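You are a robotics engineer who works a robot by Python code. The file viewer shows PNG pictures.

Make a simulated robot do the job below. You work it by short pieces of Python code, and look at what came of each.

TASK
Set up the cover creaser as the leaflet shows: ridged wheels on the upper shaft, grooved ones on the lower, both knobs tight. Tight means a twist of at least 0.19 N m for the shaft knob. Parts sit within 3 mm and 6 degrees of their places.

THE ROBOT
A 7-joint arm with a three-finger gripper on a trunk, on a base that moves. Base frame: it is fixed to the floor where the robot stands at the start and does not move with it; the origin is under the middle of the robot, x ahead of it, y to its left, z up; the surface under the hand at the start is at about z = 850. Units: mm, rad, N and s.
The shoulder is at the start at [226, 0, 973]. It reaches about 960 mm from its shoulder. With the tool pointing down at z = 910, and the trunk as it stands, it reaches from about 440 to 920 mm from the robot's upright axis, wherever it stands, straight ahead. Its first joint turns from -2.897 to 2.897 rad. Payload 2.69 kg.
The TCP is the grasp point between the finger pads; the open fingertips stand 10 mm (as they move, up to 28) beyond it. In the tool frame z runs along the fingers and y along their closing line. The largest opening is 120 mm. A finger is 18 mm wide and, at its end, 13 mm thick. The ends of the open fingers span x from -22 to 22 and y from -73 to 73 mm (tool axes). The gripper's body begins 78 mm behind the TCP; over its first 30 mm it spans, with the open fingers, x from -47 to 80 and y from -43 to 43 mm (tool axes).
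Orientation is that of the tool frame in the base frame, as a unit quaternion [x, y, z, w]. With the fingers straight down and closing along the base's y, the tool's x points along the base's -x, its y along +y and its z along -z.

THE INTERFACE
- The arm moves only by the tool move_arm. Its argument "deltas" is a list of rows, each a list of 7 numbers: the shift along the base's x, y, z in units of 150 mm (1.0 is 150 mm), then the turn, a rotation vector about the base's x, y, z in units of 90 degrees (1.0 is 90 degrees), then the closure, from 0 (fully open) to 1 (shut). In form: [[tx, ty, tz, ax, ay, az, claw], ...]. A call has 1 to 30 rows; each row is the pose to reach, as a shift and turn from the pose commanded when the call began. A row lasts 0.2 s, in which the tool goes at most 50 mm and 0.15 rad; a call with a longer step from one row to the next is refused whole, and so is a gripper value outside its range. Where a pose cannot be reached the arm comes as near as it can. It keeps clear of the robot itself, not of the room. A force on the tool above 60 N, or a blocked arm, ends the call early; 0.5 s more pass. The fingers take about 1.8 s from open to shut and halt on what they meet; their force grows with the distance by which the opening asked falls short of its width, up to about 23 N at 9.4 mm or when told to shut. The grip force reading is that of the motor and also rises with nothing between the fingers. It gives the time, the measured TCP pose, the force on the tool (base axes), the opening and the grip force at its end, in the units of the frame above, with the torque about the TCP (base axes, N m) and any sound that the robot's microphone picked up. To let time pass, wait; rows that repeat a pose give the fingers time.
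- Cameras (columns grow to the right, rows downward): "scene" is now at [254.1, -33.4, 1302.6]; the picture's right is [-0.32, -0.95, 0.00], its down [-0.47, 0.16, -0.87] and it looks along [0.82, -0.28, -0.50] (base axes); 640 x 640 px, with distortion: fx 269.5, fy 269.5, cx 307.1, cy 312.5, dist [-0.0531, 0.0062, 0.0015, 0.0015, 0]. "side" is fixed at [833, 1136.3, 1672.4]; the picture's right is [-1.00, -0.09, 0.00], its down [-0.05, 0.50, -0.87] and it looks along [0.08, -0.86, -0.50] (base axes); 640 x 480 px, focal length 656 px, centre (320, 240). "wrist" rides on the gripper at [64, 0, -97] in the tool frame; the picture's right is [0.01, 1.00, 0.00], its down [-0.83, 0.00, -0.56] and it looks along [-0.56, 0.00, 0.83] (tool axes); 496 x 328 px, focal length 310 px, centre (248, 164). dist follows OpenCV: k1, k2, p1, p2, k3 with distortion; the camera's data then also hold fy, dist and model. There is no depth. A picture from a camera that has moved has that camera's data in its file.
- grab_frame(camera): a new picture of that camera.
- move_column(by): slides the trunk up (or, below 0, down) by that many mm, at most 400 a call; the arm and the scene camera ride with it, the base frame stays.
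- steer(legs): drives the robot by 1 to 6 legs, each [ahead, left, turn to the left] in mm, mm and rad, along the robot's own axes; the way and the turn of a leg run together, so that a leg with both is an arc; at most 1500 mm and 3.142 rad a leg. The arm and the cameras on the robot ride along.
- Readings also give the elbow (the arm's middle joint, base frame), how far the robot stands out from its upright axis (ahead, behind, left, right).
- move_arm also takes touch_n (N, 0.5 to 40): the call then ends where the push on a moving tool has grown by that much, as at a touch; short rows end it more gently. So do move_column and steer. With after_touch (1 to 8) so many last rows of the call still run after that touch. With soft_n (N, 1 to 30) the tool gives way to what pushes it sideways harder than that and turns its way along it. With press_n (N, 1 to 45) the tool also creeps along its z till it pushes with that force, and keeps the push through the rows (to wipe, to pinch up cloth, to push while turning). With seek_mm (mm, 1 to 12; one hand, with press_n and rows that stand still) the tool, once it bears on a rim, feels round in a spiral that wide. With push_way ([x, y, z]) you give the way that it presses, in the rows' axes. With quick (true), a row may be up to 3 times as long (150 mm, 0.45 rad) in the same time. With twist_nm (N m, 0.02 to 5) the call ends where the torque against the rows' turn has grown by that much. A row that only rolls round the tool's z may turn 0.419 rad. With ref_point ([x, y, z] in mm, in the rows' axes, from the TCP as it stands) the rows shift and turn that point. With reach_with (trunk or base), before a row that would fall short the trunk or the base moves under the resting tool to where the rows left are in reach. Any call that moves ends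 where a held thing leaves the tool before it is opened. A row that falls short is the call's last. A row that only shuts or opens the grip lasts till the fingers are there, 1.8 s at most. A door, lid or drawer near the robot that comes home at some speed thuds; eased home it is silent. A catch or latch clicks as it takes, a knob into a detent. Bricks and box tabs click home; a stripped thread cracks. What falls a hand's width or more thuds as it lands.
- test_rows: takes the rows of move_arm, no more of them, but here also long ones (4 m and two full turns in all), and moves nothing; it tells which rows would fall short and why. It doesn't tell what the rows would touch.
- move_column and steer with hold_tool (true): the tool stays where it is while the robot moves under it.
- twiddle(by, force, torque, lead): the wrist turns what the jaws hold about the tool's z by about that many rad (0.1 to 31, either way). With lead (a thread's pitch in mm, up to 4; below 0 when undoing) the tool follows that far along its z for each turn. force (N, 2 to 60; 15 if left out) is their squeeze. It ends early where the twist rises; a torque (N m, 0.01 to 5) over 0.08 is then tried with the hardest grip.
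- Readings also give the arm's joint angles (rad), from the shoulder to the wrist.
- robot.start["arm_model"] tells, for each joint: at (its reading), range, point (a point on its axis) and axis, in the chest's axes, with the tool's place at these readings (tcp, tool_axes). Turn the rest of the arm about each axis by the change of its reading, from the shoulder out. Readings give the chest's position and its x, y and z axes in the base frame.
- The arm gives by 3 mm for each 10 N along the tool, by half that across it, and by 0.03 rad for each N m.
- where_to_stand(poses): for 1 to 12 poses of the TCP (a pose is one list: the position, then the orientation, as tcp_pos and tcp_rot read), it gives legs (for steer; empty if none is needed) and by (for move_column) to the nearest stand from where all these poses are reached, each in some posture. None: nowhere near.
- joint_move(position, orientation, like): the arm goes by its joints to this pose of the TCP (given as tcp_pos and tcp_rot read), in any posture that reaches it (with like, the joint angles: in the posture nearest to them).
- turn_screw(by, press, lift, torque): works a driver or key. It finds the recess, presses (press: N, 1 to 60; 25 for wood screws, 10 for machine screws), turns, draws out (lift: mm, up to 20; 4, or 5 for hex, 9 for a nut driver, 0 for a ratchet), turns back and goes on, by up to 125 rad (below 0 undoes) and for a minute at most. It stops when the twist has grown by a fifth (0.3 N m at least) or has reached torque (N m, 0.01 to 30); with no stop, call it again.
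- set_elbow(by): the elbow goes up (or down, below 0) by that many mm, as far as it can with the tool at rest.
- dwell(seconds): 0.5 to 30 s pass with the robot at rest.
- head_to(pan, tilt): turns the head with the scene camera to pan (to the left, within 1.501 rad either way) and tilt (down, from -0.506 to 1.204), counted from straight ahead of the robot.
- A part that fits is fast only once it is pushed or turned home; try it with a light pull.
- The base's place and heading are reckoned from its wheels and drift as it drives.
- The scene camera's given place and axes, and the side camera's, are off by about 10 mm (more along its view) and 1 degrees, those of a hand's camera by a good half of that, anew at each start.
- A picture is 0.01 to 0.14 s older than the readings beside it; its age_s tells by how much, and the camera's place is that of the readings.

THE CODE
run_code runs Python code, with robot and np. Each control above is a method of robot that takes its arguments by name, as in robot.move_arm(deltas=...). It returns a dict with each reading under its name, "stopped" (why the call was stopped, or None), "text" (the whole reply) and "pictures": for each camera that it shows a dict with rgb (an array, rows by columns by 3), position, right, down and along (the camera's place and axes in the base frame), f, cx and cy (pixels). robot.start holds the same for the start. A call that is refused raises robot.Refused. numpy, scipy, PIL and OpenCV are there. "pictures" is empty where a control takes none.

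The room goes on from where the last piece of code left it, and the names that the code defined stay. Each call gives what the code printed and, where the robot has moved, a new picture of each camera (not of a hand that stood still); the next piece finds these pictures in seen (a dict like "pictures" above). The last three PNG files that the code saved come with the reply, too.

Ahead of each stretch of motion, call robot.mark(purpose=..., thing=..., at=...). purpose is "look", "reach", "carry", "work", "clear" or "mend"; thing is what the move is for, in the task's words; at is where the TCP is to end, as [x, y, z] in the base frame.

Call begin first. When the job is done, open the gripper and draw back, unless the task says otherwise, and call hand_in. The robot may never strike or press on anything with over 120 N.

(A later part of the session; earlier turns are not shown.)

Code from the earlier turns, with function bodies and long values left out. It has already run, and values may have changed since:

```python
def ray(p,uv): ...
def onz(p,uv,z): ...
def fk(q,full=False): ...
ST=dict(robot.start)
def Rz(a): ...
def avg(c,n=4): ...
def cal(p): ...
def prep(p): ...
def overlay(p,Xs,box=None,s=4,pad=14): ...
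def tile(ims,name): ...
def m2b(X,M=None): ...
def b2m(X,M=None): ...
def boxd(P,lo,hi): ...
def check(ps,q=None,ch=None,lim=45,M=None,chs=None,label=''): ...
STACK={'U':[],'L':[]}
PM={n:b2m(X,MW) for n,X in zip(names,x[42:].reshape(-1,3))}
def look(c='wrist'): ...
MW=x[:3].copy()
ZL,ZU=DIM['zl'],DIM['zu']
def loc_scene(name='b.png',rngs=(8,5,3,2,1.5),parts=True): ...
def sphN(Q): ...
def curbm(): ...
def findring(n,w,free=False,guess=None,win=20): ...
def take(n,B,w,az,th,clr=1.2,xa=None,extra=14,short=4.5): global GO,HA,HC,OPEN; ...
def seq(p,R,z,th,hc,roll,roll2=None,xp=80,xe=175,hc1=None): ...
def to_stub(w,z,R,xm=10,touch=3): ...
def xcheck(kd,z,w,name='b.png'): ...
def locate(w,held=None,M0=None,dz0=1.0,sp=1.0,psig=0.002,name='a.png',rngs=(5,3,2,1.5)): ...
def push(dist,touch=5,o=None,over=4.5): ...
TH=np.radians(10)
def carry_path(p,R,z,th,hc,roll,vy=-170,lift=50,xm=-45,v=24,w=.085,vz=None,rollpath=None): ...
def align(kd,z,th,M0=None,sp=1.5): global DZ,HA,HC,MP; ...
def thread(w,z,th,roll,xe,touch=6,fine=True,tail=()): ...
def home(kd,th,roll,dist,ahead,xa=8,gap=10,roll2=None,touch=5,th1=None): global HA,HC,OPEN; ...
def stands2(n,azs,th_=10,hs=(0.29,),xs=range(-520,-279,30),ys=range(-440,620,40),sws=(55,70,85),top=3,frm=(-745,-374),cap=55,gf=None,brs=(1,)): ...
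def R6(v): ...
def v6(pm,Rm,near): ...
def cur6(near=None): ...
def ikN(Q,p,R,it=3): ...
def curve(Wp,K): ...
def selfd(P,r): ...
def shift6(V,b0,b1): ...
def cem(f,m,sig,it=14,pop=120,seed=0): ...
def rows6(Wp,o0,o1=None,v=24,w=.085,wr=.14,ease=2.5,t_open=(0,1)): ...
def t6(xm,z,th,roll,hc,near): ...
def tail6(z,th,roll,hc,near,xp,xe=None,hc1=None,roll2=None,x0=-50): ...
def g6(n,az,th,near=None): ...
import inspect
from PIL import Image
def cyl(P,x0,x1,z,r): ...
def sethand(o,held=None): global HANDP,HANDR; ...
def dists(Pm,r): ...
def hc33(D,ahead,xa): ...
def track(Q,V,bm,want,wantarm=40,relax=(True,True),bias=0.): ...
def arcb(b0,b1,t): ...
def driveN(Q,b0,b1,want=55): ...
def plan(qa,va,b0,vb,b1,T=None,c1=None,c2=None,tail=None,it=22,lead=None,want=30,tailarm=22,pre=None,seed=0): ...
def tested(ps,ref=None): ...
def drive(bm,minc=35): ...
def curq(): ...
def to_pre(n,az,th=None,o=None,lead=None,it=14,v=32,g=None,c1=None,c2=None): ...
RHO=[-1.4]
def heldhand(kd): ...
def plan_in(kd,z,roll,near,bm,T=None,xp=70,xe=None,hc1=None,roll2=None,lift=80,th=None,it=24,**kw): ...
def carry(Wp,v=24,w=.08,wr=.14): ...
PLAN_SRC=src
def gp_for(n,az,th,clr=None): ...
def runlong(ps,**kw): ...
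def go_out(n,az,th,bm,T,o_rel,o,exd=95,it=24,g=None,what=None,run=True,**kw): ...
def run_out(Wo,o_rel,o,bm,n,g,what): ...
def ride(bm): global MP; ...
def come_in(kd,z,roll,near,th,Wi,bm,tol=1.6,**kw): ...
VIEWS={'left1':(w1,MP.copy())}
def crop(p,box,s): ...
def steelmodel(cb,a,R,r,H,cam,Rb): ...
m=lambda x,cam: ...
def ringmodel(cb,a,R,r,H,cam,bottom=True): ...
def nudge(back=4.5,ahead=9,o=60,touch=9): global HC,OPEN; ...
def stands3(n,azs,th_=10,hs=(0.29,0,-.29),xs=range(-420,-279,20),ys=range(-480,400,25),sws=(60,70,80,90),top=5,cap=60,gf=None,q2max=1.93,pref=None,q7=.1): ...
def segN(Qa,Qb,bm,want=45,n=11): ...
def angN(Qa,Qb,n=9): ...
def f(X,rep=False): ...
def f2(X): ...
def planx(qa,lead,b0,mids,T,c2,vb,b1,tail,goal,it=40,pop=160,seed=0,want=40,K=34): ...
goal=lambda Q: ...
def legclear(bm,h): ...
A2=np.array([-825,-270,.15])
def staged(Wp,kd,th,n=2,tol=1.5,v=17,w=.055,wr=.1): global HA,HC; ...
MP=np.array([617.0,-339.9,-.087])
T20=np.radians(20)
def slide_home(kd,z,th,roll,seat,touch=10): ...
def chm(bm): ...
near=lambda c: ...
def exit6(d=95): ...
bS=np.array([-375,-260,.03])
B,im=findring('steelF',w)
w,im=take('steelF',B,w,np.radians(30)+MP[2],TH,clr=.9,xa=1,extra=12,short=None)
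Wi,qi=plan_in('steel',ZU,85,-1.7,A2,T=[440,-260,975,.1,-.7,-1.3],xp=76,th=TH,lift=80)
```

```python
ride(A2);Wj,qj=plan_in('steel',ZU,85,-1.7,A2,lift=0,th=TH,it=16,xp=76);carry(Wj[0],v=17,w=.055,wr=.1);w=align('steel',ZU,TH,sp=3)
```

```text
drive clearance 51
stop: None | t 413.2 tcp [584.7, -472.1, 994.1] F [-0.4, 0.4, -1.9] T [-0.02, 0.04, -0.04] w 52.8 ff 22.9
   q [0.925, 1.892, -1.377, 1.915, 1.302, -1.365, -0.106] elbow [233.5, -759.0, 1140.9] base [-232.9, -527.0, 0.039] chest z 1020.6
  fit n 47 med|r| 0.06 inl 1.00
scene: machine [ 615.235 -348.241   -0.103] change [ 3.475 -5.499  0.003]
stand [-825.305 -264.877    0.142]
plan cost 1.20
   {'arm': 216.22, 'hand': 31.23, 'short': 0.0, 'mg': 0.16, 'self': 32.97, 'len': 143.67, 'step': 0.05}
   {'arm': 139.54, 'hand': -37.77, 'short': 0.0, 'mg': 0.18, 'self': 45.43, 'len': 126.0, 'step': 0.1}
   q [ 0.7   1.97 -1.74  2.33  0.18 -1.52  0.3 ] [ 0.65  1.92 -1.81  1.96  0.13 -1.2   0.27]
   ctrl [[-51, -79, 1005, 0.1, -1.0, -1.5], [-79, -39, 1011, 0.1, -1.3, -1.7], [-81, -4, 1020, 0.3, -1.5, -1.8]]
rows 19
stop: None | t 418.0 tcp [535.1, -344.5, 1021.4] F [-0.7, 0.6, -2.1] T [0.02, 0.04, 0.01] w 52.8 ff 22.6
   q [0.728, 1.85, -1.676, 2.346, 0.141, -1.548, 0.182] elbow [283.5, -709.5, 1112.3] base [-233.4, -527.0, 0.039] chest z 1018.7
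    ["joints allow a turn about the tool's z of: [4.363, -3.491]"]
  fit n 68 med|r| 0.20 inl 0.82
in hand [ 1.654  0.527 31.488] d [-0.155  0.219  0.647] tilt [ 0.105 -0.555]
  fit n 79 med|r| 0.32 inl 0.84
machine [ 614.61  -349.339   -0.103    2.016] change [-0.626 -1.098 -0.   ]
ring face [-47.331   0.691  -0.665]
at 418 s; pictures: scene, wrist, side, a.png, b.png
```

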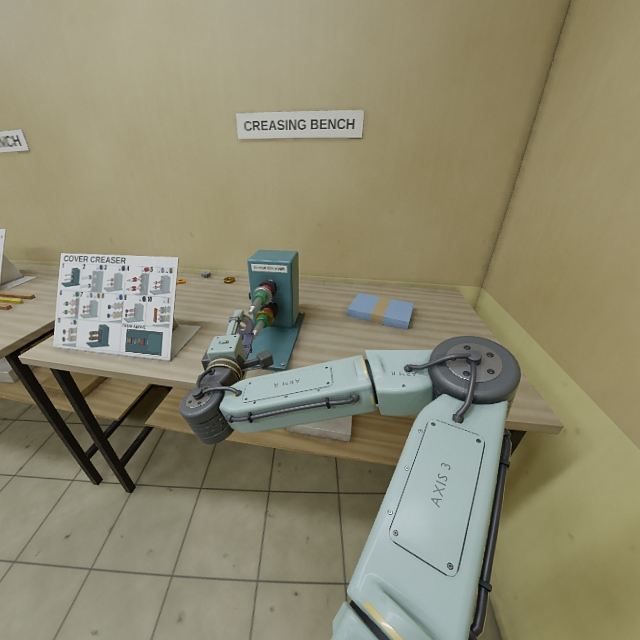

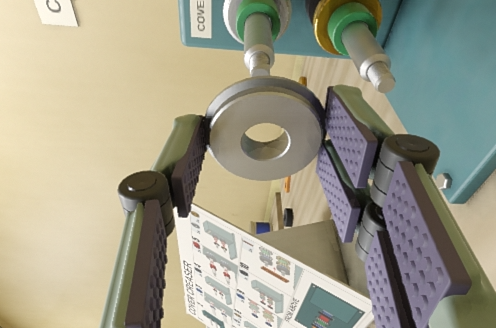

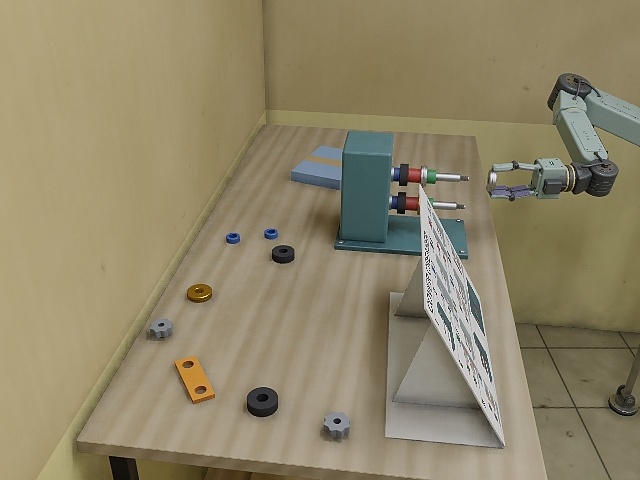

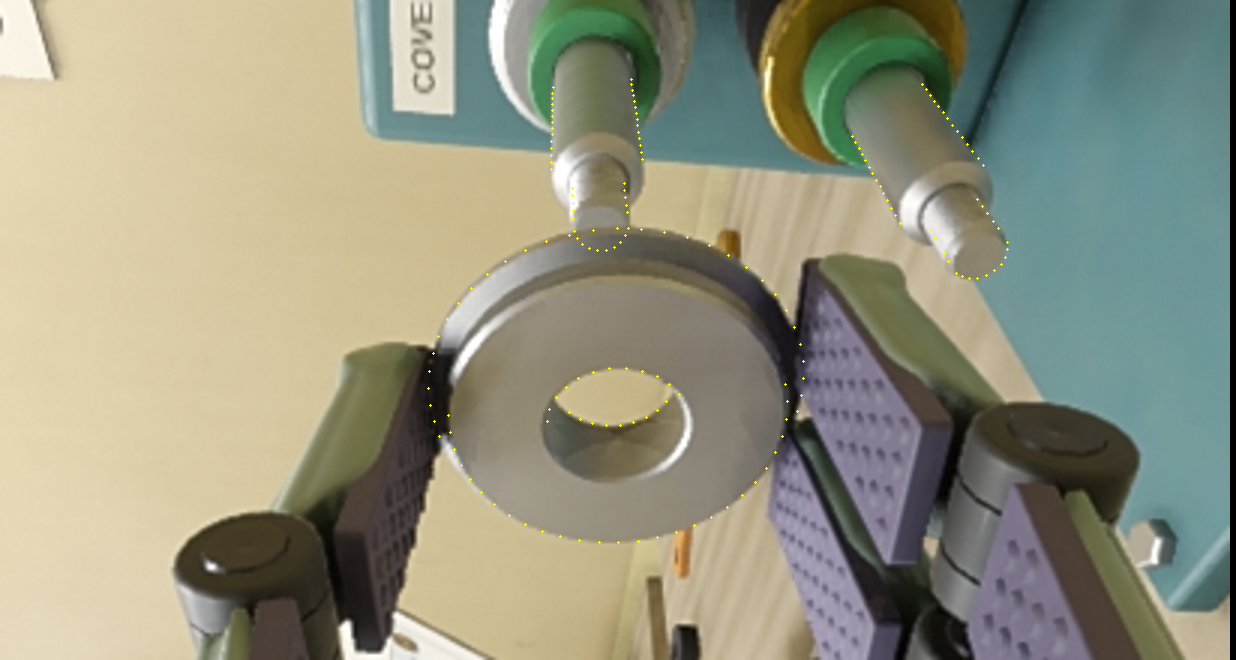

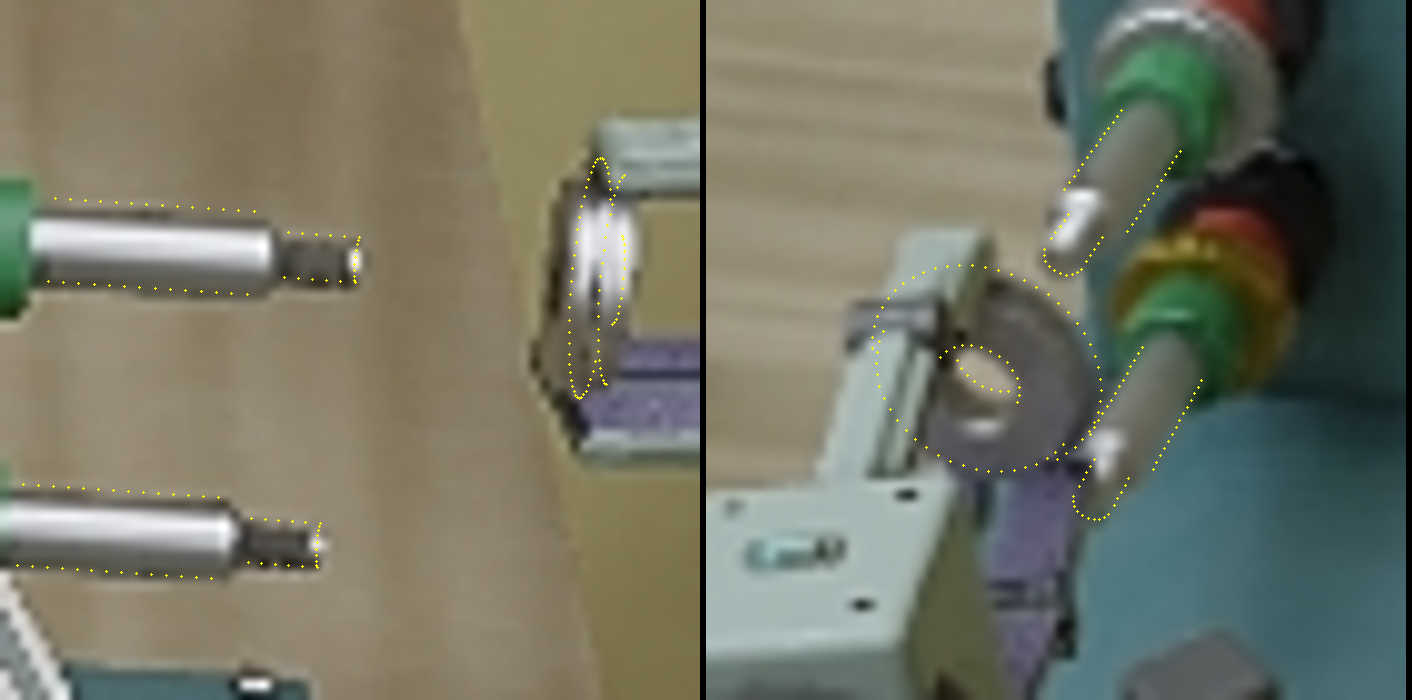

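```python
r,xm=slide_home('steel',ZU,TH,85,75.5)
```

```text
stop: stopped in row 22: the force on the tool changed by as much as was asked; the commanded pose now lies on the row's line, as far along as the tool got | t 425.4 tcp [657.9, -357.3, 1020.4] F [-1.9, 0.0, -0.8] T [-0.02, 0.04, 0.06] w 52.8 ff 22.6
   q [0.693, 1.819, -1.717, 1.984, 0.103, -1.225, 0.154] elbow [291.4, -701.4, 1099.4] base [-233.3, -527.0, 0.039] chest z 1016.7
    ["joints allow a turn about the tool's z of: [6.283, -3.491]", "stopped in row 22: the force on the tool changed by as much as was asked; the commanded pose now lies on the row's line, as far along as the tool got"]
ring face at 75.2
at 425 s; pictures: scene, wrist, side, b.png
```

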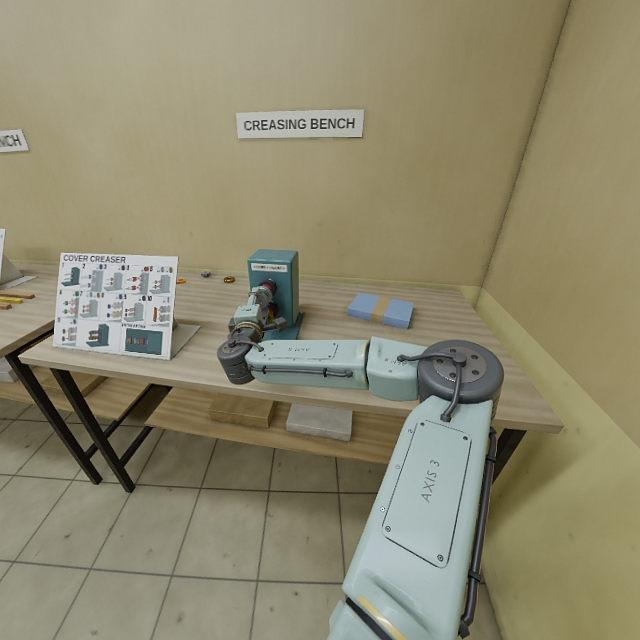

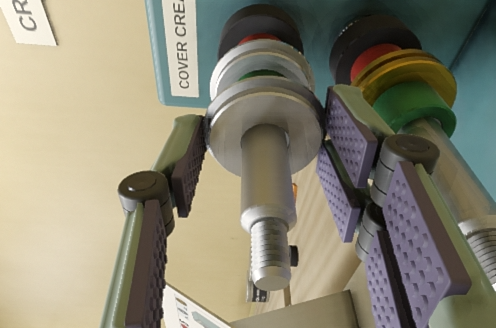

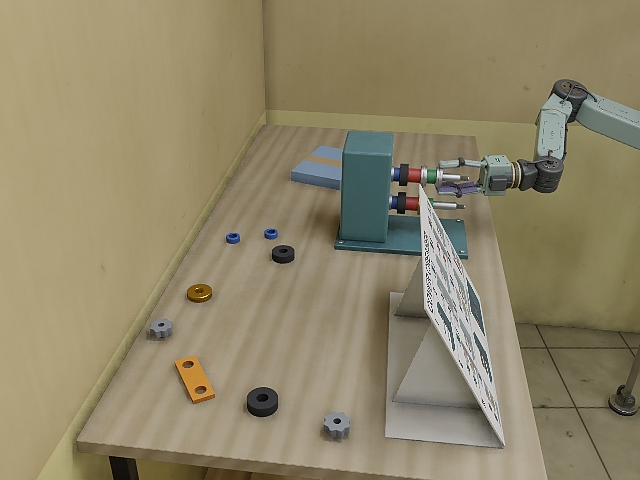

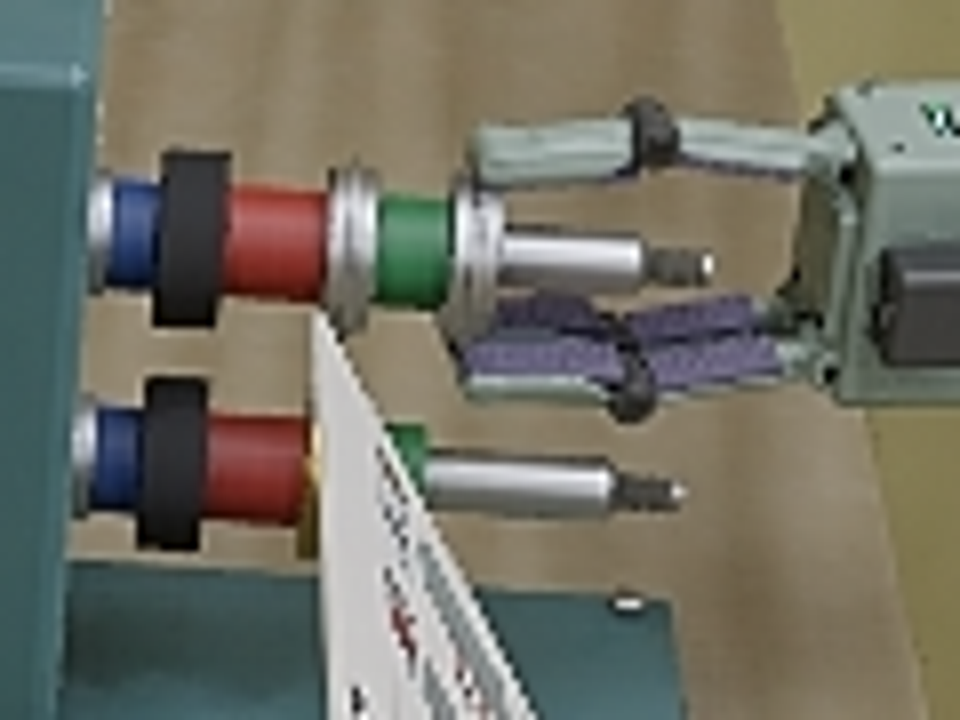

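```python
STACK['U'].append((14,28))
def leafpts():
    a=np.array([-28,851.]);b_=np.array([120,1114.]);L=[]
    for y in(246,672): L+=[[*np.interp(t,[0,1],[a[0],b_[0]])[None],y,np.interp(t,[0,1],[a[1],b_[1]])] for t in np.linspace(0,1,14)]
    for e in(a,b_): L+=[[e[0],y,e[1]] for y in np.linspace(246,672,16)]
    L+=[[x,y,z] for x,z in((170,850),(105,925),(40,1000),(170,1000)) for y in(280,640)];return np.array(L,float)
c=prep(cal(look('scene')));s=prep(cal(look('side')));tile([overlay(c,[m2b(leafpts())],box=(40,230,240,380),s=5),overlay(s,[m2b(leafpts(),MW)],box=(350,160,540,460),s=3)],'a.png')
sethand(68);_=stands3('brass2',[-45,-20,0],hs=(0,),xs=range(-385,-284,10),ys=range(130,300,10),sws=(-75,-90,-105),top=12,q7=.2)
```

```text
brass2 az,h,bx,by,sw (0, 0, -375, 250, -75) arm 27 (8) hand 71 [ 0.34  1.81 -1.75  0.89 -1.36  1.44 -2.6 ]
brass2 az,h,bx,by,sw (0, 0, -375, 250, -75) arm 27 (8) hand 71 [ 0.34  1.81 -1.75  0.89  1.78 -1.44  0.54]
brass2 az,h,bx,by,sw (-45, 0, -355, 220, -75) arm 26 (8) hand 52 [ 0.23  1.81 -1.75  0.87 -1.45  1.56 -1.74]
brass2 az,h,bx,by,sw (-45, 0, -355, 220, -75) arm 26 (8) hand 52 [ 0.23  1.81 -1.75  0.87  1.7  -1.56  1.4 ]
brass2 az,h,bx,by,sw (0, 0, -375, 260, -75) arm 26 (5) hand 71 [ 0.36  1.81 -1.75  0.9  -1.36  1.44 -2.61]
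brass2 az,h,bx,by,sw (0, 0, -375, 260, -75) arm 26 (5) hand 71 [ 0.36  1.81 -1.75  0.9   1.78 -1.44  0.53]
brass2 az,h,bx,by,sw (-45, 0, -355, 210, -105) arm 26 (8) hand 52 [ 0.2   1.59 -1.27  0.85  1.21 -1.78  1.38]
brass2 az,h,bx,by,sw (-45, 0, -355, 210, -105) arm 26 (8) hand 52 [ 0.2   1.59 -1.27  0.85 -1.93  1.78 -1.76]
brass2 az,h,bx,by,sw (-20, 0, -365, 250, -75) arm 26 (5) hand 64 [ 0.33  1.82 -1.74  0.93  1.73 -1.48  0.93]
brass2 az,h,bx,by,sw (-20, 0, -365, 250, -75) arm 26 (5) hand 64 [ 0.33  1.82 -1.74  0.93 -1.41  1.48 -2.21]
brass2 az,h,bx,by,sw (-45, 0, -355, 230, -75) arm 25 (5) hand 52 [ 0.26  1.81 -1.75  0.88 -1.45  1.56 -1.75]
brass2 az,h,bx,by,sw (-45, 0, -355, 230, -75) arm 25 (5) hand 52 [ 0.26  1.81 -1.75  0.88  1.7  -1.56  1.39]
at 425 s; pictures: a.png
```

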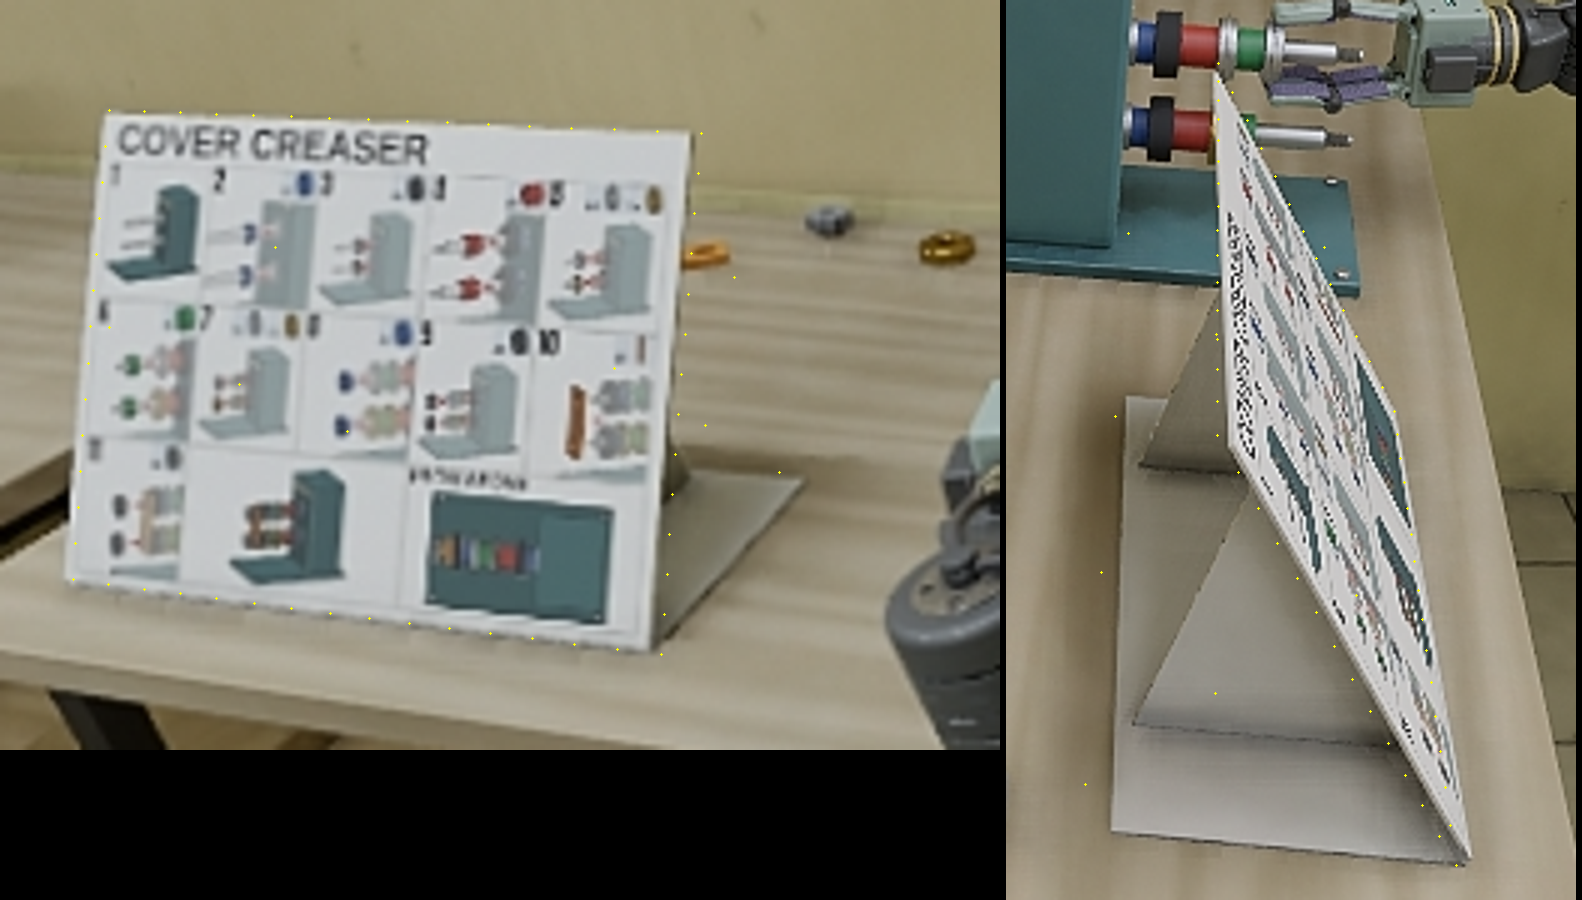

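```python
exec(inspect.getsource(stands3).replace('<686','<DMAX').replace('def stands3','def stands4'));DMAX=735
for q4 in(.9,.7,.55,.4,.2): 
    pts=fk(np.array([0,1.5,1.5,q4,0,0,0]),True)[2];print(q4,np.linalg.norm(pts[5]-pts[1]).round(0),end='; ')
print()
def obst(Pm,_o=obst):
    o=_o(Pm);a=np.array([-28,851.]);bb=np.array([120,1114.]);L=np.linalg.norm(bb-a);u=(bb-a)/L;q=Pm[:,[0,2]]-a
    o['leaflet']=np.minimum(boxd(np.c_[q@u,q@[u[1],-u[0]],Pm[:,1]],[0,-4,250],[L,4,675]),boxd(Pm,[40,280,850],[170,640,1000]));return o
C,Q,arm=stands4('brass2',[-20,0,20],hs=(0,),xs=range(-415,-284,10),ys=range(110,260,10),sws=(-75,-90,-110),top=14,q7=.2,pref=lambda c:0)
```

```text
0.9 679.0; 0.7 701.0; 0.55 712.0; 0.4 720.0; 0.2 724.0; 
brass2 az,h,bx,by,sw (20, 0, -395, 200, -110) arm 35 (9) hand 64 [ 0.14  1.6  -1.2   0.62  1.26 -1.63  0.1 ]
brass2 az,h,bx,by,sw (20, 0, -395, 190, -110) arm 35 (8) hand 64 [ 0.12  1.6  -1.2   0.6   1.26 -1.63  0.1 ]
brass2 az,h,bx,by,sw (-20, 0, -385, 200, -90) arm 35 (8) hand 64 [ 0.14  1.7  -1.52  0.68  1.48 -1.59  0.88]
brass2 az,h,bx,by,sw (-20, 0, -385, 200, -90) arm 35 (8) hand 64 [ 0.14  1.7  -1.52  0.68 -1.66  1.59 -2.26]
brass2 az,h,bx,by,sw (20, 0, -395, 140, -110) arm 35 (9) hand 64 [-0.03  1.63 -1.2   0.43  1.24 -1.6   0.09]
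brass2 az,h,bx,by,sw (-20, 0, -385, 150, -90) arm 35 (8) hand 64 [-0.    1.7  -1.54  0.52 -1.67  1.59 -2.27]
brass2 az,h,bx,by,sw (-20, 0, -385, 150, -90) arm 35 (8) hand 64 [-0.    1.7  -1.54  0.52  1.47 -1.59  0.87]
brass2 az,h,bx,by,sw (20, 0, -395, 220, -90) arm 35 (10) hand 64 [ 0.21  1.7  -1.53  0.66  1.6  -1.53  0.1 ]
brass2 az,h,bx,by,sw (0, 0, -395, 180, -90) arm 34 (10) hand 71 [ 0.09  1.7  -1.53  0.57 -1.61  1.55 -2.66]
brass2 az,h,bx,by,sw (0, 0, -395, 180, -90) arm 34 (10) hand 71 [ 0.09  1.7  -1.53  0.57  1.53 -1.55  0.49]
brass2 az,h,bx,by,sw (-20, 0, -385, 140, -90) arm 34 (10) hand 64 [-0.04  1.7  -1.54  0.47 -1.67  1.59 -2.29]
brass2 az,h,bx,by,sw (-20, 0, -385, 140, -90) arm 34 (10) hand 64 [-0.04  1.7  -1.54  0.47  1.47 -1.59  0.86]
brass2 az,h,bx,by,sw (20, 0, -395, 210, -90) arm 34 (8) hand 64 [ 0.19  1.7  -1.53  0.64  1.6  -1.53  0.11]
brass2 az,h,bx,by,sw (0, 0, -395, 190, -90) arm 34 (10) hand 71 [ 0.11  1.7  -1.53  0.6  -1.61  1.55 -2.66]
at 425 s; pictures: none, as the robot has not moved
```

```python
VIA=[]
def driveN(Q,b0,b1,want=55):
    P,r,_=sphN(Q);ds=[];Bs=[np.array(b,float) for b in [b0]+VIA+[b1]];wv=np.r_[np.full(8,WANTUP[0]),np.full(len(r)-11,want)]
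    for a,b in zip(Bs[:-1],Bs[1:]):
        for t in np.linspace(0,1,max(3,int(np.hypot(*(b-a)[:2])/35))): cp,cR=chm(arcb(a,b,t));ds.append(dists(P@cR.T+cp,r)[:,3:])
    d=np.min(ds,0);return .12*np.clip(wv-d,0,None).max(1),d.min(1)
WANTUP=[55]
_src=PLAN_SRC.replace("tailarm=22,pre=None,seed=0","tailarm=22,pre=None,seed=0,arm=40").replace("b0,want,relax","b0,want,arm,relax").replace("b1,want,relax","b1,want,arm,relax");exec(_src);PLAN_SRC=_src
bH=np.array([-388,205,0.]);VIA[:]=[(-570,205,0)];WANTUP[0]=38
Wo,g=go_out('brass2',0,TH,bH,[90,-170,1200,.1,-.8,-.8],62,68,exd=60,run=False,arm=36,tailarm=33,it=30)
```

```text
plan cost 3.59
   {'arm': 147.52, 'hand': 9.02, 'short': 0.85, 'mg': 0.11, 'self': 52.17, 'len': 236.59, 'step': 0.28}
   {'drive': 40.06}
   {'arm': 34.09, 'hand': 59.34, 'short': 1.91, 'mg': 0.12, 'self': 59.68, 'len': 261.4, 'step': 0.04}
   {'arm': 33.61, 'hand': 2.22, 'short': 0.0, 'mg': 0.17, 'self': 98.87, 'len': 58.0, 'step': 0.04}
   q [ 0.33  2.02 -1.25  1.08  1.07 -1.89 -0.01] [ 0.16  1.65 -1.14  0.71  1.2  -1.76  0.5 ] [ 0.16  1.57 -1.16  0.72  1.17 -1.68  0.5 ]
   ctrl [[-15, -14, 1021, 0.3, -1.5, -1.8], [12, -80, 1048, -0.4, -1.3, -1.3], [44, -83, 1185, -0.4, -0.7, -0.7]]
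   ctrl [[548, 264, 1113, -0.4, -0.4, -0.4], [547, 320, 939, -0.0, -0.2, 0.0]]
at 425 s; pictures: none, as the robot has not moved
```

```python
TRACK_SRC=inspect.getsource(track).replace("np.minimum(Qs-QR[:,0],(QR[:,1]-[0,.03,.25,0,0,0,0])-Qs)","np.minimum(Qs-QR[:,0]-[0,0,.25,0,0,.12,0],(QR[:,1]-[0,.17,.25,0,0,.12,0])-Qs)");assert '.17' in TRACK_SRC;exec(TRACK_SRC)
Wo,g=go_out('brass2',0,TH,bH,[70,-100,1190,-.4,-.9,-.7],62,68,exd=60,run=False,arm=36,tailarm=33,it=36)
```

```text
plan cost 5.01
   {'arm': 147.72, 'hand': 9.12, 'short': 0.44, 'mg': 0.09, 'self': 43.19, 'len': 252.05, 'step': 0.28}
   {'drive': 29.64}
   {'arm': 31.66, 'hand': 59.34, 'short': 4.34, 'mg': 0.09, 'self': 72.08, 'len': 215.55, 'step': 0.04}
   {'arm': 33.18, 'hand': 2.22, 'short': 0.0, 'mg': 0.16, 'self': 99.32, 'len': 58.0, 'step': 0.04}
   q [ 0.24  1.91 -1.21  1.09  0.91 -1.76  0.73] [ 0.16  1.65 -1.12  0.71  1.18 -1.76  0.49] [ 0.16  1.57 -1.15  0.72  1.16 -1.69  0.49]
   ctrl [[-15, -14, 1021, 0.3, -1.5, -1.8], [-15, -104, 1060, -0.1, -1.2, -1.3], [74, -16, 1153, -0.2, -0.8, -0.1]]
   ctrl [[562, 328, 1086, -0.5, -0.6, 0.0], [547, 320, 939, -0.0, -0.2, 0.0]]
at 425 s; pictures: none, as the robot has not moved
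```

```python
def worst(q,bms):
    P,r,_=sphN(q[None]);out={}
    for bm in bms:
        cp,cR=chm(bm);Pm=P[0]@cR.T+cp
        for k,d in obst(Pm).items():
            d=d-r;j=3+d[3:].argmin()
            if d[j]<out.get(k,(70,))[0]: out[k]=(round(float(d[j])),int(j),round(float(bm[0])))
    return out
OUT={}
for bm in((-388,205,0.),(-392,175,0.),(-380,225,0.)):
    bm=np.array(bm);VIA[:]=[(-570,bm[1],0)];sethand(68);va,ex=exit6(60);g,pre=g6('brass2',0,TH)
    Wo,qs=plan(curq(),va,curbm(),pre,bm,T=np.array([80,-80,1180,-.3,-.95,-.5]),lead=ex,tail=np.array([pre+(g-pre)*u for u in(.5,1)]),it=34,arm=36,tailarm=33)
    print(worst(qs[0],[bm+[x,0,0] for x in range(-180,1,20)]));OUT[tuple(bm)]=Wo
```

```text
plan cost 4.95
   {'arm': 148.01, 'hand': 9.13, 'short': 0.64, 'mg': 0.08, 'self': 55.53, 'len': 226.84, 'step': 0.24}
   {'drive': 30.62}
   {'arm': 31.11, 'hand': 59.34, 'short': 4.89, 'mg': 0.09, 'self': 71.96, 'len': 218.06, 'step': 0.05}
   {'arm': 33.1, 'hand': 2.22, 'short': 0.0, 'mg': 0.17, 'self': 98.54, 'len': 58.0, 'step': 0.04}
   q [ 0.24  1.92 -1.19  1.11  0.98 -1.78  0.71] [ 0.16  1.65 -1.15  0.71  1.21 -1.75  0.5 ] [ 0.16  1.57 -1.18  0.72  1.18 -1.68  0.5 ]
   ctrl [[-15, -14, 1021, 0.3, -1.5, -1.8], [-50, -10, 1055, 0.2, -0.9, -0.8], [57, -2, 1153, -0.2, -0.7, -0.1]]
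   ctrl [[549, 346, 1027, -0.2, -0.3, -0.4], [547, 320, 939, -0.0, -0.2, 0.0]]
{'leaflet': (30, 9, -448), 'housing': (31, 8, -388)}
plan cost 7.29
   {'arm': 147.98, 'hand': 9.11, 'short': 0.44, 'mg': 0.05, 'self': 53.7, 'len': 236.18, 'step': 0.25}
   {'drive': 33.4}
   {'arm': 33.11, 'hand': 59.34, 'short': 2.89, 'mg': 0.05, 'self': 70.66, 'len': 231.71, 'step': 0.06}
   {'arm': 33.44, 'hand': 2.22, 'short': 0.0, 'mg': 0.05, 'self': 97.18, 'len': 58.0, 'step': 0.04}
   q [ 0.16  1.94 -1.23  1.03  0.92 -1.75  1.02] [ 0.07  1.68 -1.19  0.6   1.23 -1.72  0.49] [ 0.07  1.6  -1.21  0.6   1.2  -1.65  0.49]
   ctrl [[-15, -14, 1021, 0.3, -1.5, -1.8], [-38, 16, 1055, 0.3, -0.9, -1.2], [64, 24, 1169, -0.2, -0.8, 0.2]]
   ctrl [[546, 322, 1052, -0.6, -0.5, -0.2], [547, 320, 939, -0.0, -0.2, 0.0]]
{'leaflet': (33, 9, -452), 'housing': (33, 8, -392)}
plan cost 5.74
   {'arm': 147.61, 'hand': 9.1, 'short': 0.47, 'mg': 0.09, 'self': 42.26, 'len': 233.85, 'step': 0.26}
   {'drive': 29.4}
   {'arm': 29.17, 'hand': 59.34, 'short': 6.83, 'mg': 0.09, 'self': 71.06, 'len': 209.56, 'step': 0.03}
   {'arm': 28.18, 'hand': 2.22, 'short': 4.82, 'mg': 0.15, 'self': 98.93, 'len': 58.0, 'step': 0.04}
   q [ 0.29  1.9  -1.21  1.17  0.96 -1.74  0.56] [ 0.23  1.63 -1.13  0.82  1.21 -1.78  0.52] [ 0.24  1.55 -1.16  0.82  1.18 -1.7   0.52]
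   ctrl [[-15, -14, 1021, 0.3, -1.5, -1.8], [-7, -98, 1061, -0.1, -1.3, -1.5], [66, -19, 1147, -0.2, -0.8, -0.3]]
   ctrl [[548, 332, 1062, -0.3, -0.4, -0.4], [547, 320, 939, -0.0, -0.2, 0.0]]
{'leaflet': (28, 9, -440), 'housing': (29, 8, -380)}
at 425 s; pictures: none, as the robot has not moved
```

```python
bH=np.array([-388,205,0.]);Wo=OUT[(-388,205,0.)];VIA[:]=[];bW=np.array([-575,205,0.])
run_out(Wo,62,68,bW,'brass2',g,'upper ridged wheel')
def gapscan(b1,dys=range(-24,25,4),q=None):
    q=curq() if q is None else q;b0=curbm();out=[]
    for dy in dys: out.append((dy,round(float(driveN(q[None],b0,np.array(b1)+[0,dy,0])[1][0]))))
    print(out);return max(out,key=lambda a:a[1]-.05*abs(a[0]))
print(gapscan(bH),b2m(ST['elbow']))
```

```text
stop: None | t 429.7 tcp [671.9, -358.5, 1153.7] F [0.2, -0.6, -0.6] T [0.0, 0.02, 0.0] w 68.6 ff 0.2
   q [0.26, 1.906, -1.168, 1.148, 0.976, -1.791, 0.723] elbow [328.0, -558.0, 1149.3] base [-233.4, -527.0, 0.039] chest z 1017.2
    ["joints allow a turn about the tool's z of: [2.618, -3.665]"]
drive clearance 50
stop: None | t 433.9 tcp [980.4, -64.9, 1152.6] F [-0.5, -0.8, -0.5] T [-0.01, 0.0, -0.03] w 68.6 ff 0.1
   q [0.258, 1.906, -1.168, 1.145, 0.976, -1.789, 0.719] elbow [607.6, -210.0, 1148.6] base [63.3, -91.2, -0.118] chest z 1017.1
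  fit n 33 med|r| 0.06 inl 1.00
scene: machine [ 610.607 -359.793   -0.107] change [ -4.003 -10.454  -0.004]
stand [-572.884  208.543   -0.011]
[(-24, 10), (-20, 12), (-16, 14), (-12, 17), (-8, 20), (-4, 22), (0, 25), (4, 28), (8, 31), (12, 28), (16, 25), (20, 22), (24, 19)]
(8, 31) [ -19.003  148.613 1148.6  ]
at 434 s; pictures: scene, wrist, side, b.png
```

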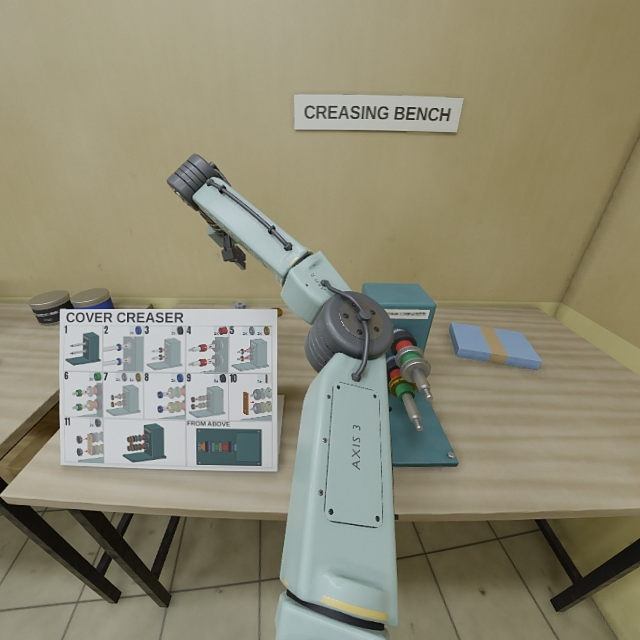

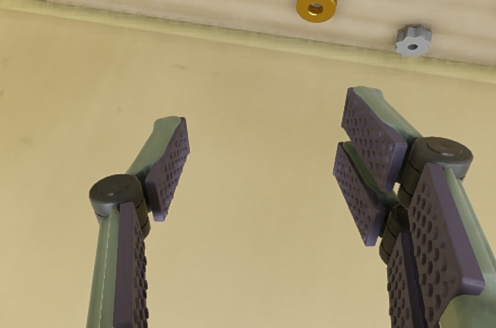

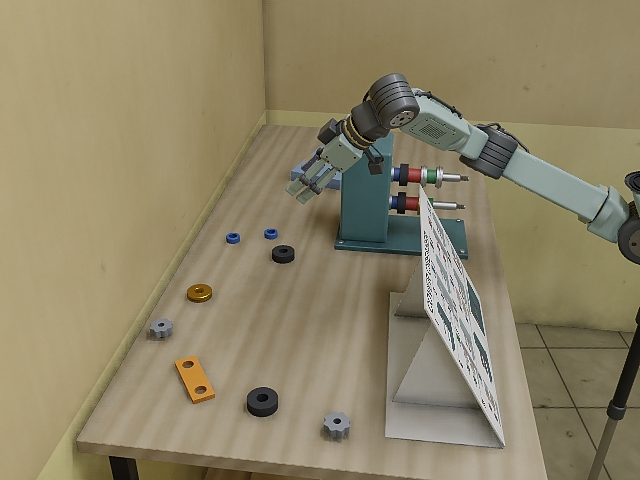

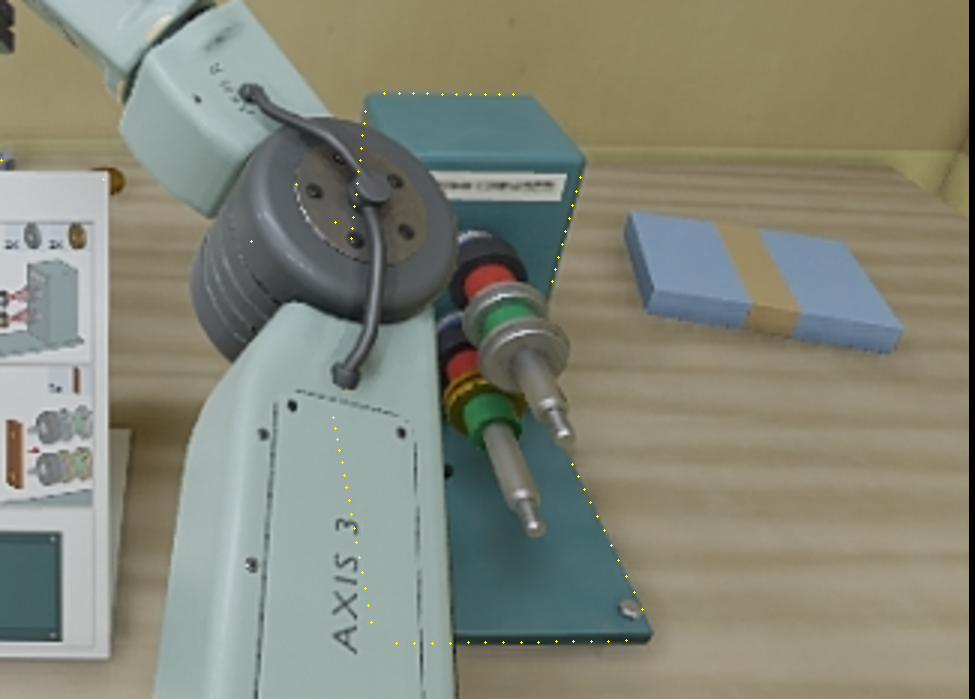

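```python
c=avg('scene',6) if False else look('scene');cc=cal(c);Image.fromarray(crop(c,(50,300,290,480),6)).save('a.png')
for uv,x in(((273.3,309.5),120),((278.3,471.3),-28),((59.5,308.5),120),((60.5,465),-28)):
    d=Rz(-MP[2])@ray(cc,uv) if np.ndim(ray(cc,uv))==1 else None;o=b2m(cc['position']);print(uv,o+d*(x-o[0])/d[0])
w=look();p=cal(w);print('brass2',b2m(onz(p,(316,7),862)),'knobA',b2m(onz(p,(413,46),872)));VIEWS['gap1']=(w,MP.copy())
```

```text
(273.3, 309.5) [ 120.     261.96  1113.836]
(278.3, 471.3) [-28.    251.658 854.702]
(59.5, 308.5) [ 120.     675.084 1113.782]
(60.5, 465) [-28.    679.593 847.703]
brass2 [571.052 323.4   862.   ] knobA [608.72  463.506 872.   ]
at 434 s; pictures: a.png
```

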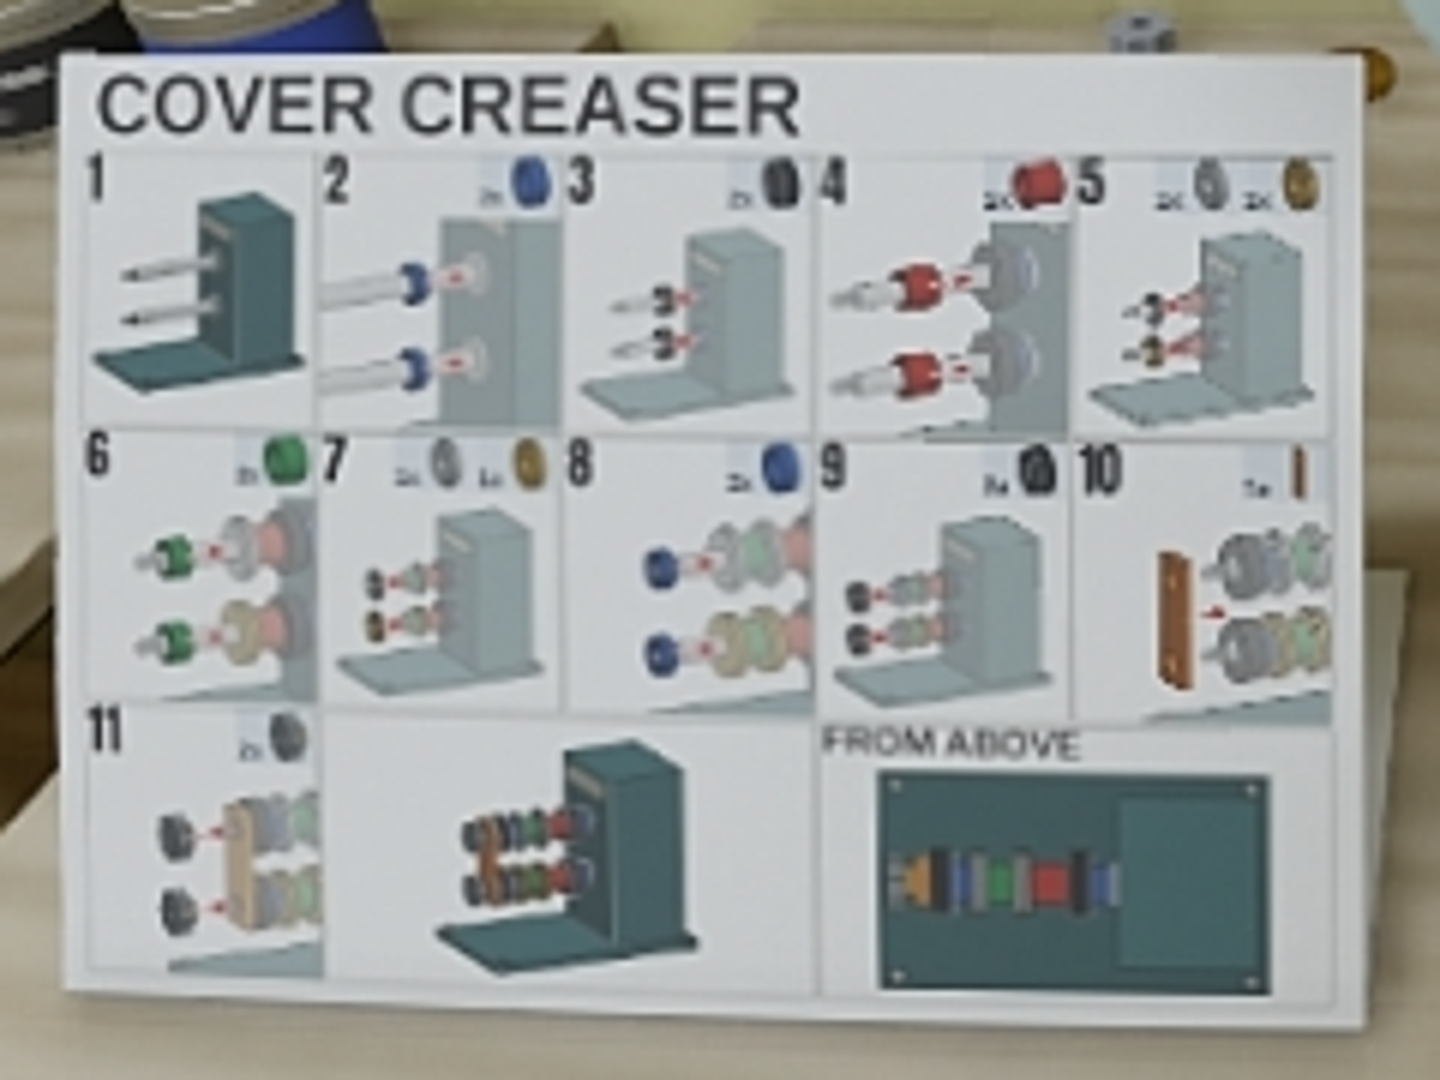

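```python
PM['brass2'][:2]=[567,322];PM['knobA'][:2]=[603,460];bH=np.array([-385,213,0.]);print(gapscan(bH,range(-8,9,4)))
RHO[0]-=bH[2]-curbm()[2];drive(bH,minc=27);MP=loc_scene();print(curbm(),b2m(ST['elbow']),worst(curq(),[curbm()]))
```

```text
[(-8, 24), (-4, 27), (0, 30), (4, 28), (8, 25)]
(0, 30)
drive clearance 30
stop: None | t 435.7 tcp [1164.4, -75.1, 1154.3] F [0.5, -0.2, -0.1] T [-0.01, 0.06, 0.04] w 68.6 ff 0.1
   q [0.258, 1.906, -1.168, 1.145, 0.976, -1.789, 0.719] elbow [792.8, -220.7, 1149.6] base [246.1, -111.2, -0.109] chest z 1017.3
  fit n 35 med|r| 0.18 inl 0.89
scene: machine [ 607.391 -361.71    -0.108] change [-3.216 -1.917 -0.001]
[-386.261  209.974   -0.001] [ 169.074  160.232 1149.6  ] {'housing': (28, 8, -386), 'leaflet': (47, 9, -386)}
at 436 s; pictures: scene, wrist, side, b.png
```

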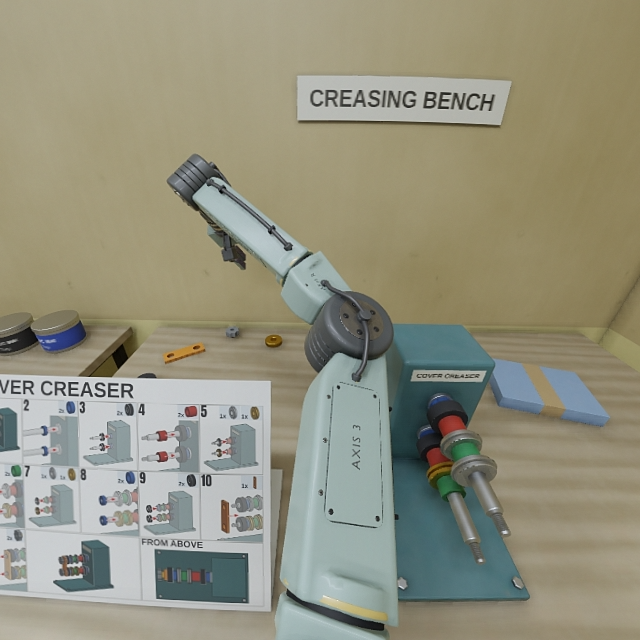

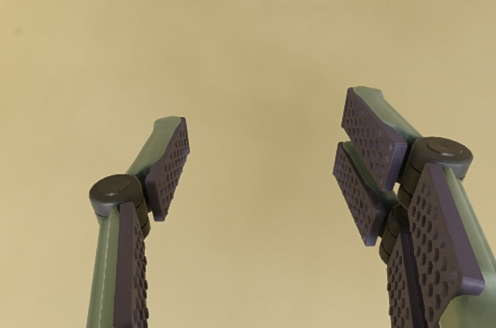

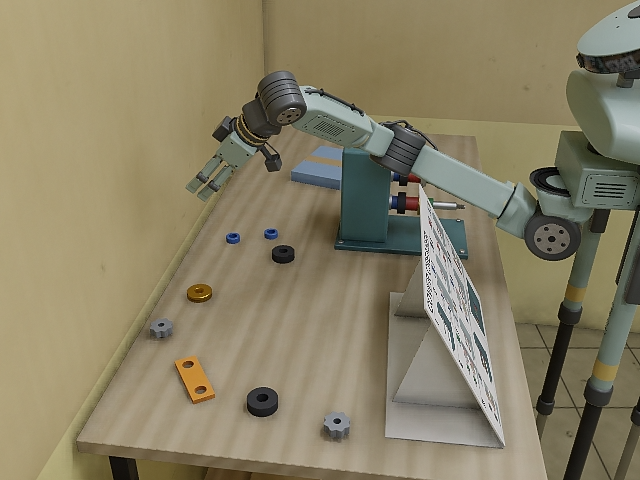

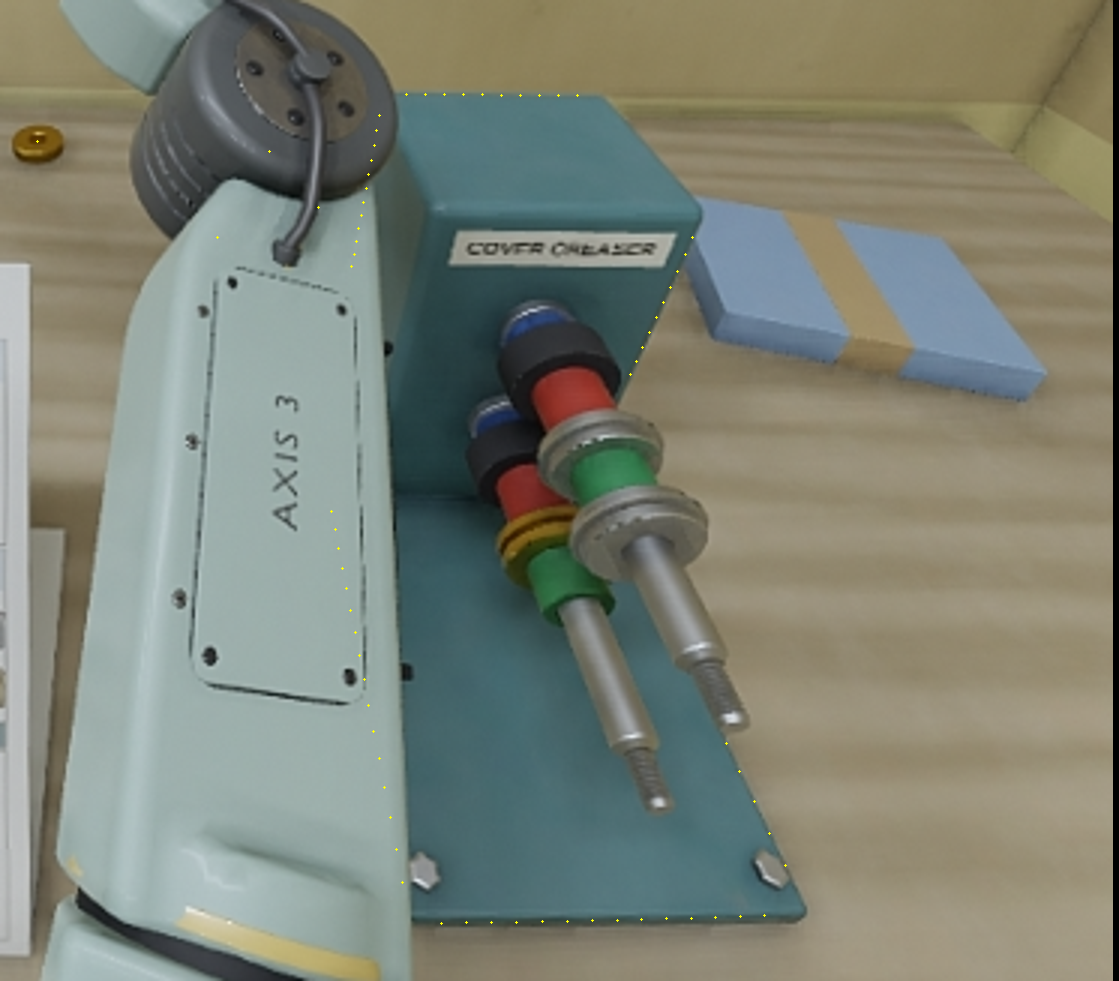

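```python
sethand(68);g,pre=g6('brass2',0,TH);va=cur6(RHO[0])
W_,qs=plan(curq(),va,curbm(),pre,curbm(),tail=np.array([pre+(g-pre)*u for u in(.5,1)]),it=24,arm=36,tailarm=33)
ps=rows6(W_[0],68,68,v=26,w=.1);check(ps,lim=45);tested(ps)
```

```text
plan cost 2.98
   {'arm': 30.75, 'hand': 47.41, 'short': 4.67, 'mg': 0.09, 'self': 71.58, 'len': 223.52, 'step': 0.15}
   {'arm': 29.34, 'hand': 2.22, 'short': 3.66, 'mg': 0.12, 'self': 95.62, 'len': 58.0, 'step': 0.04}
   q [ 0.16  1.69 -1.24  0.67  1.3  -1.72  0.48] [ 0.16  1.61 -1.26  0.67  1.27 -1.64  0.48]
   ctrl [[547, 358, 1035, -0.6, -0.8, -1.2], [550, 328, 981, -0.1, -0.2, -1.2], [553, 322, 939, -0.0, -0.2, 0.0]]
 n 23 err 0.0 q [ 0.18  1.68 -1.24  0.71  1.3  -1.72  0.5 ] margin [2.6  0.26 1.08 0.67 1.56 0.22 2.31] maxstep 0.13 elbow [ 820. -202. 1070.] {('housing', 'upper'): (30, 4), ('leaflet', 'elbow'): (38, 12), ('leaflet', 'upper'): (30, 20)}
at 436 s; pictures: scene, wrist, side
```

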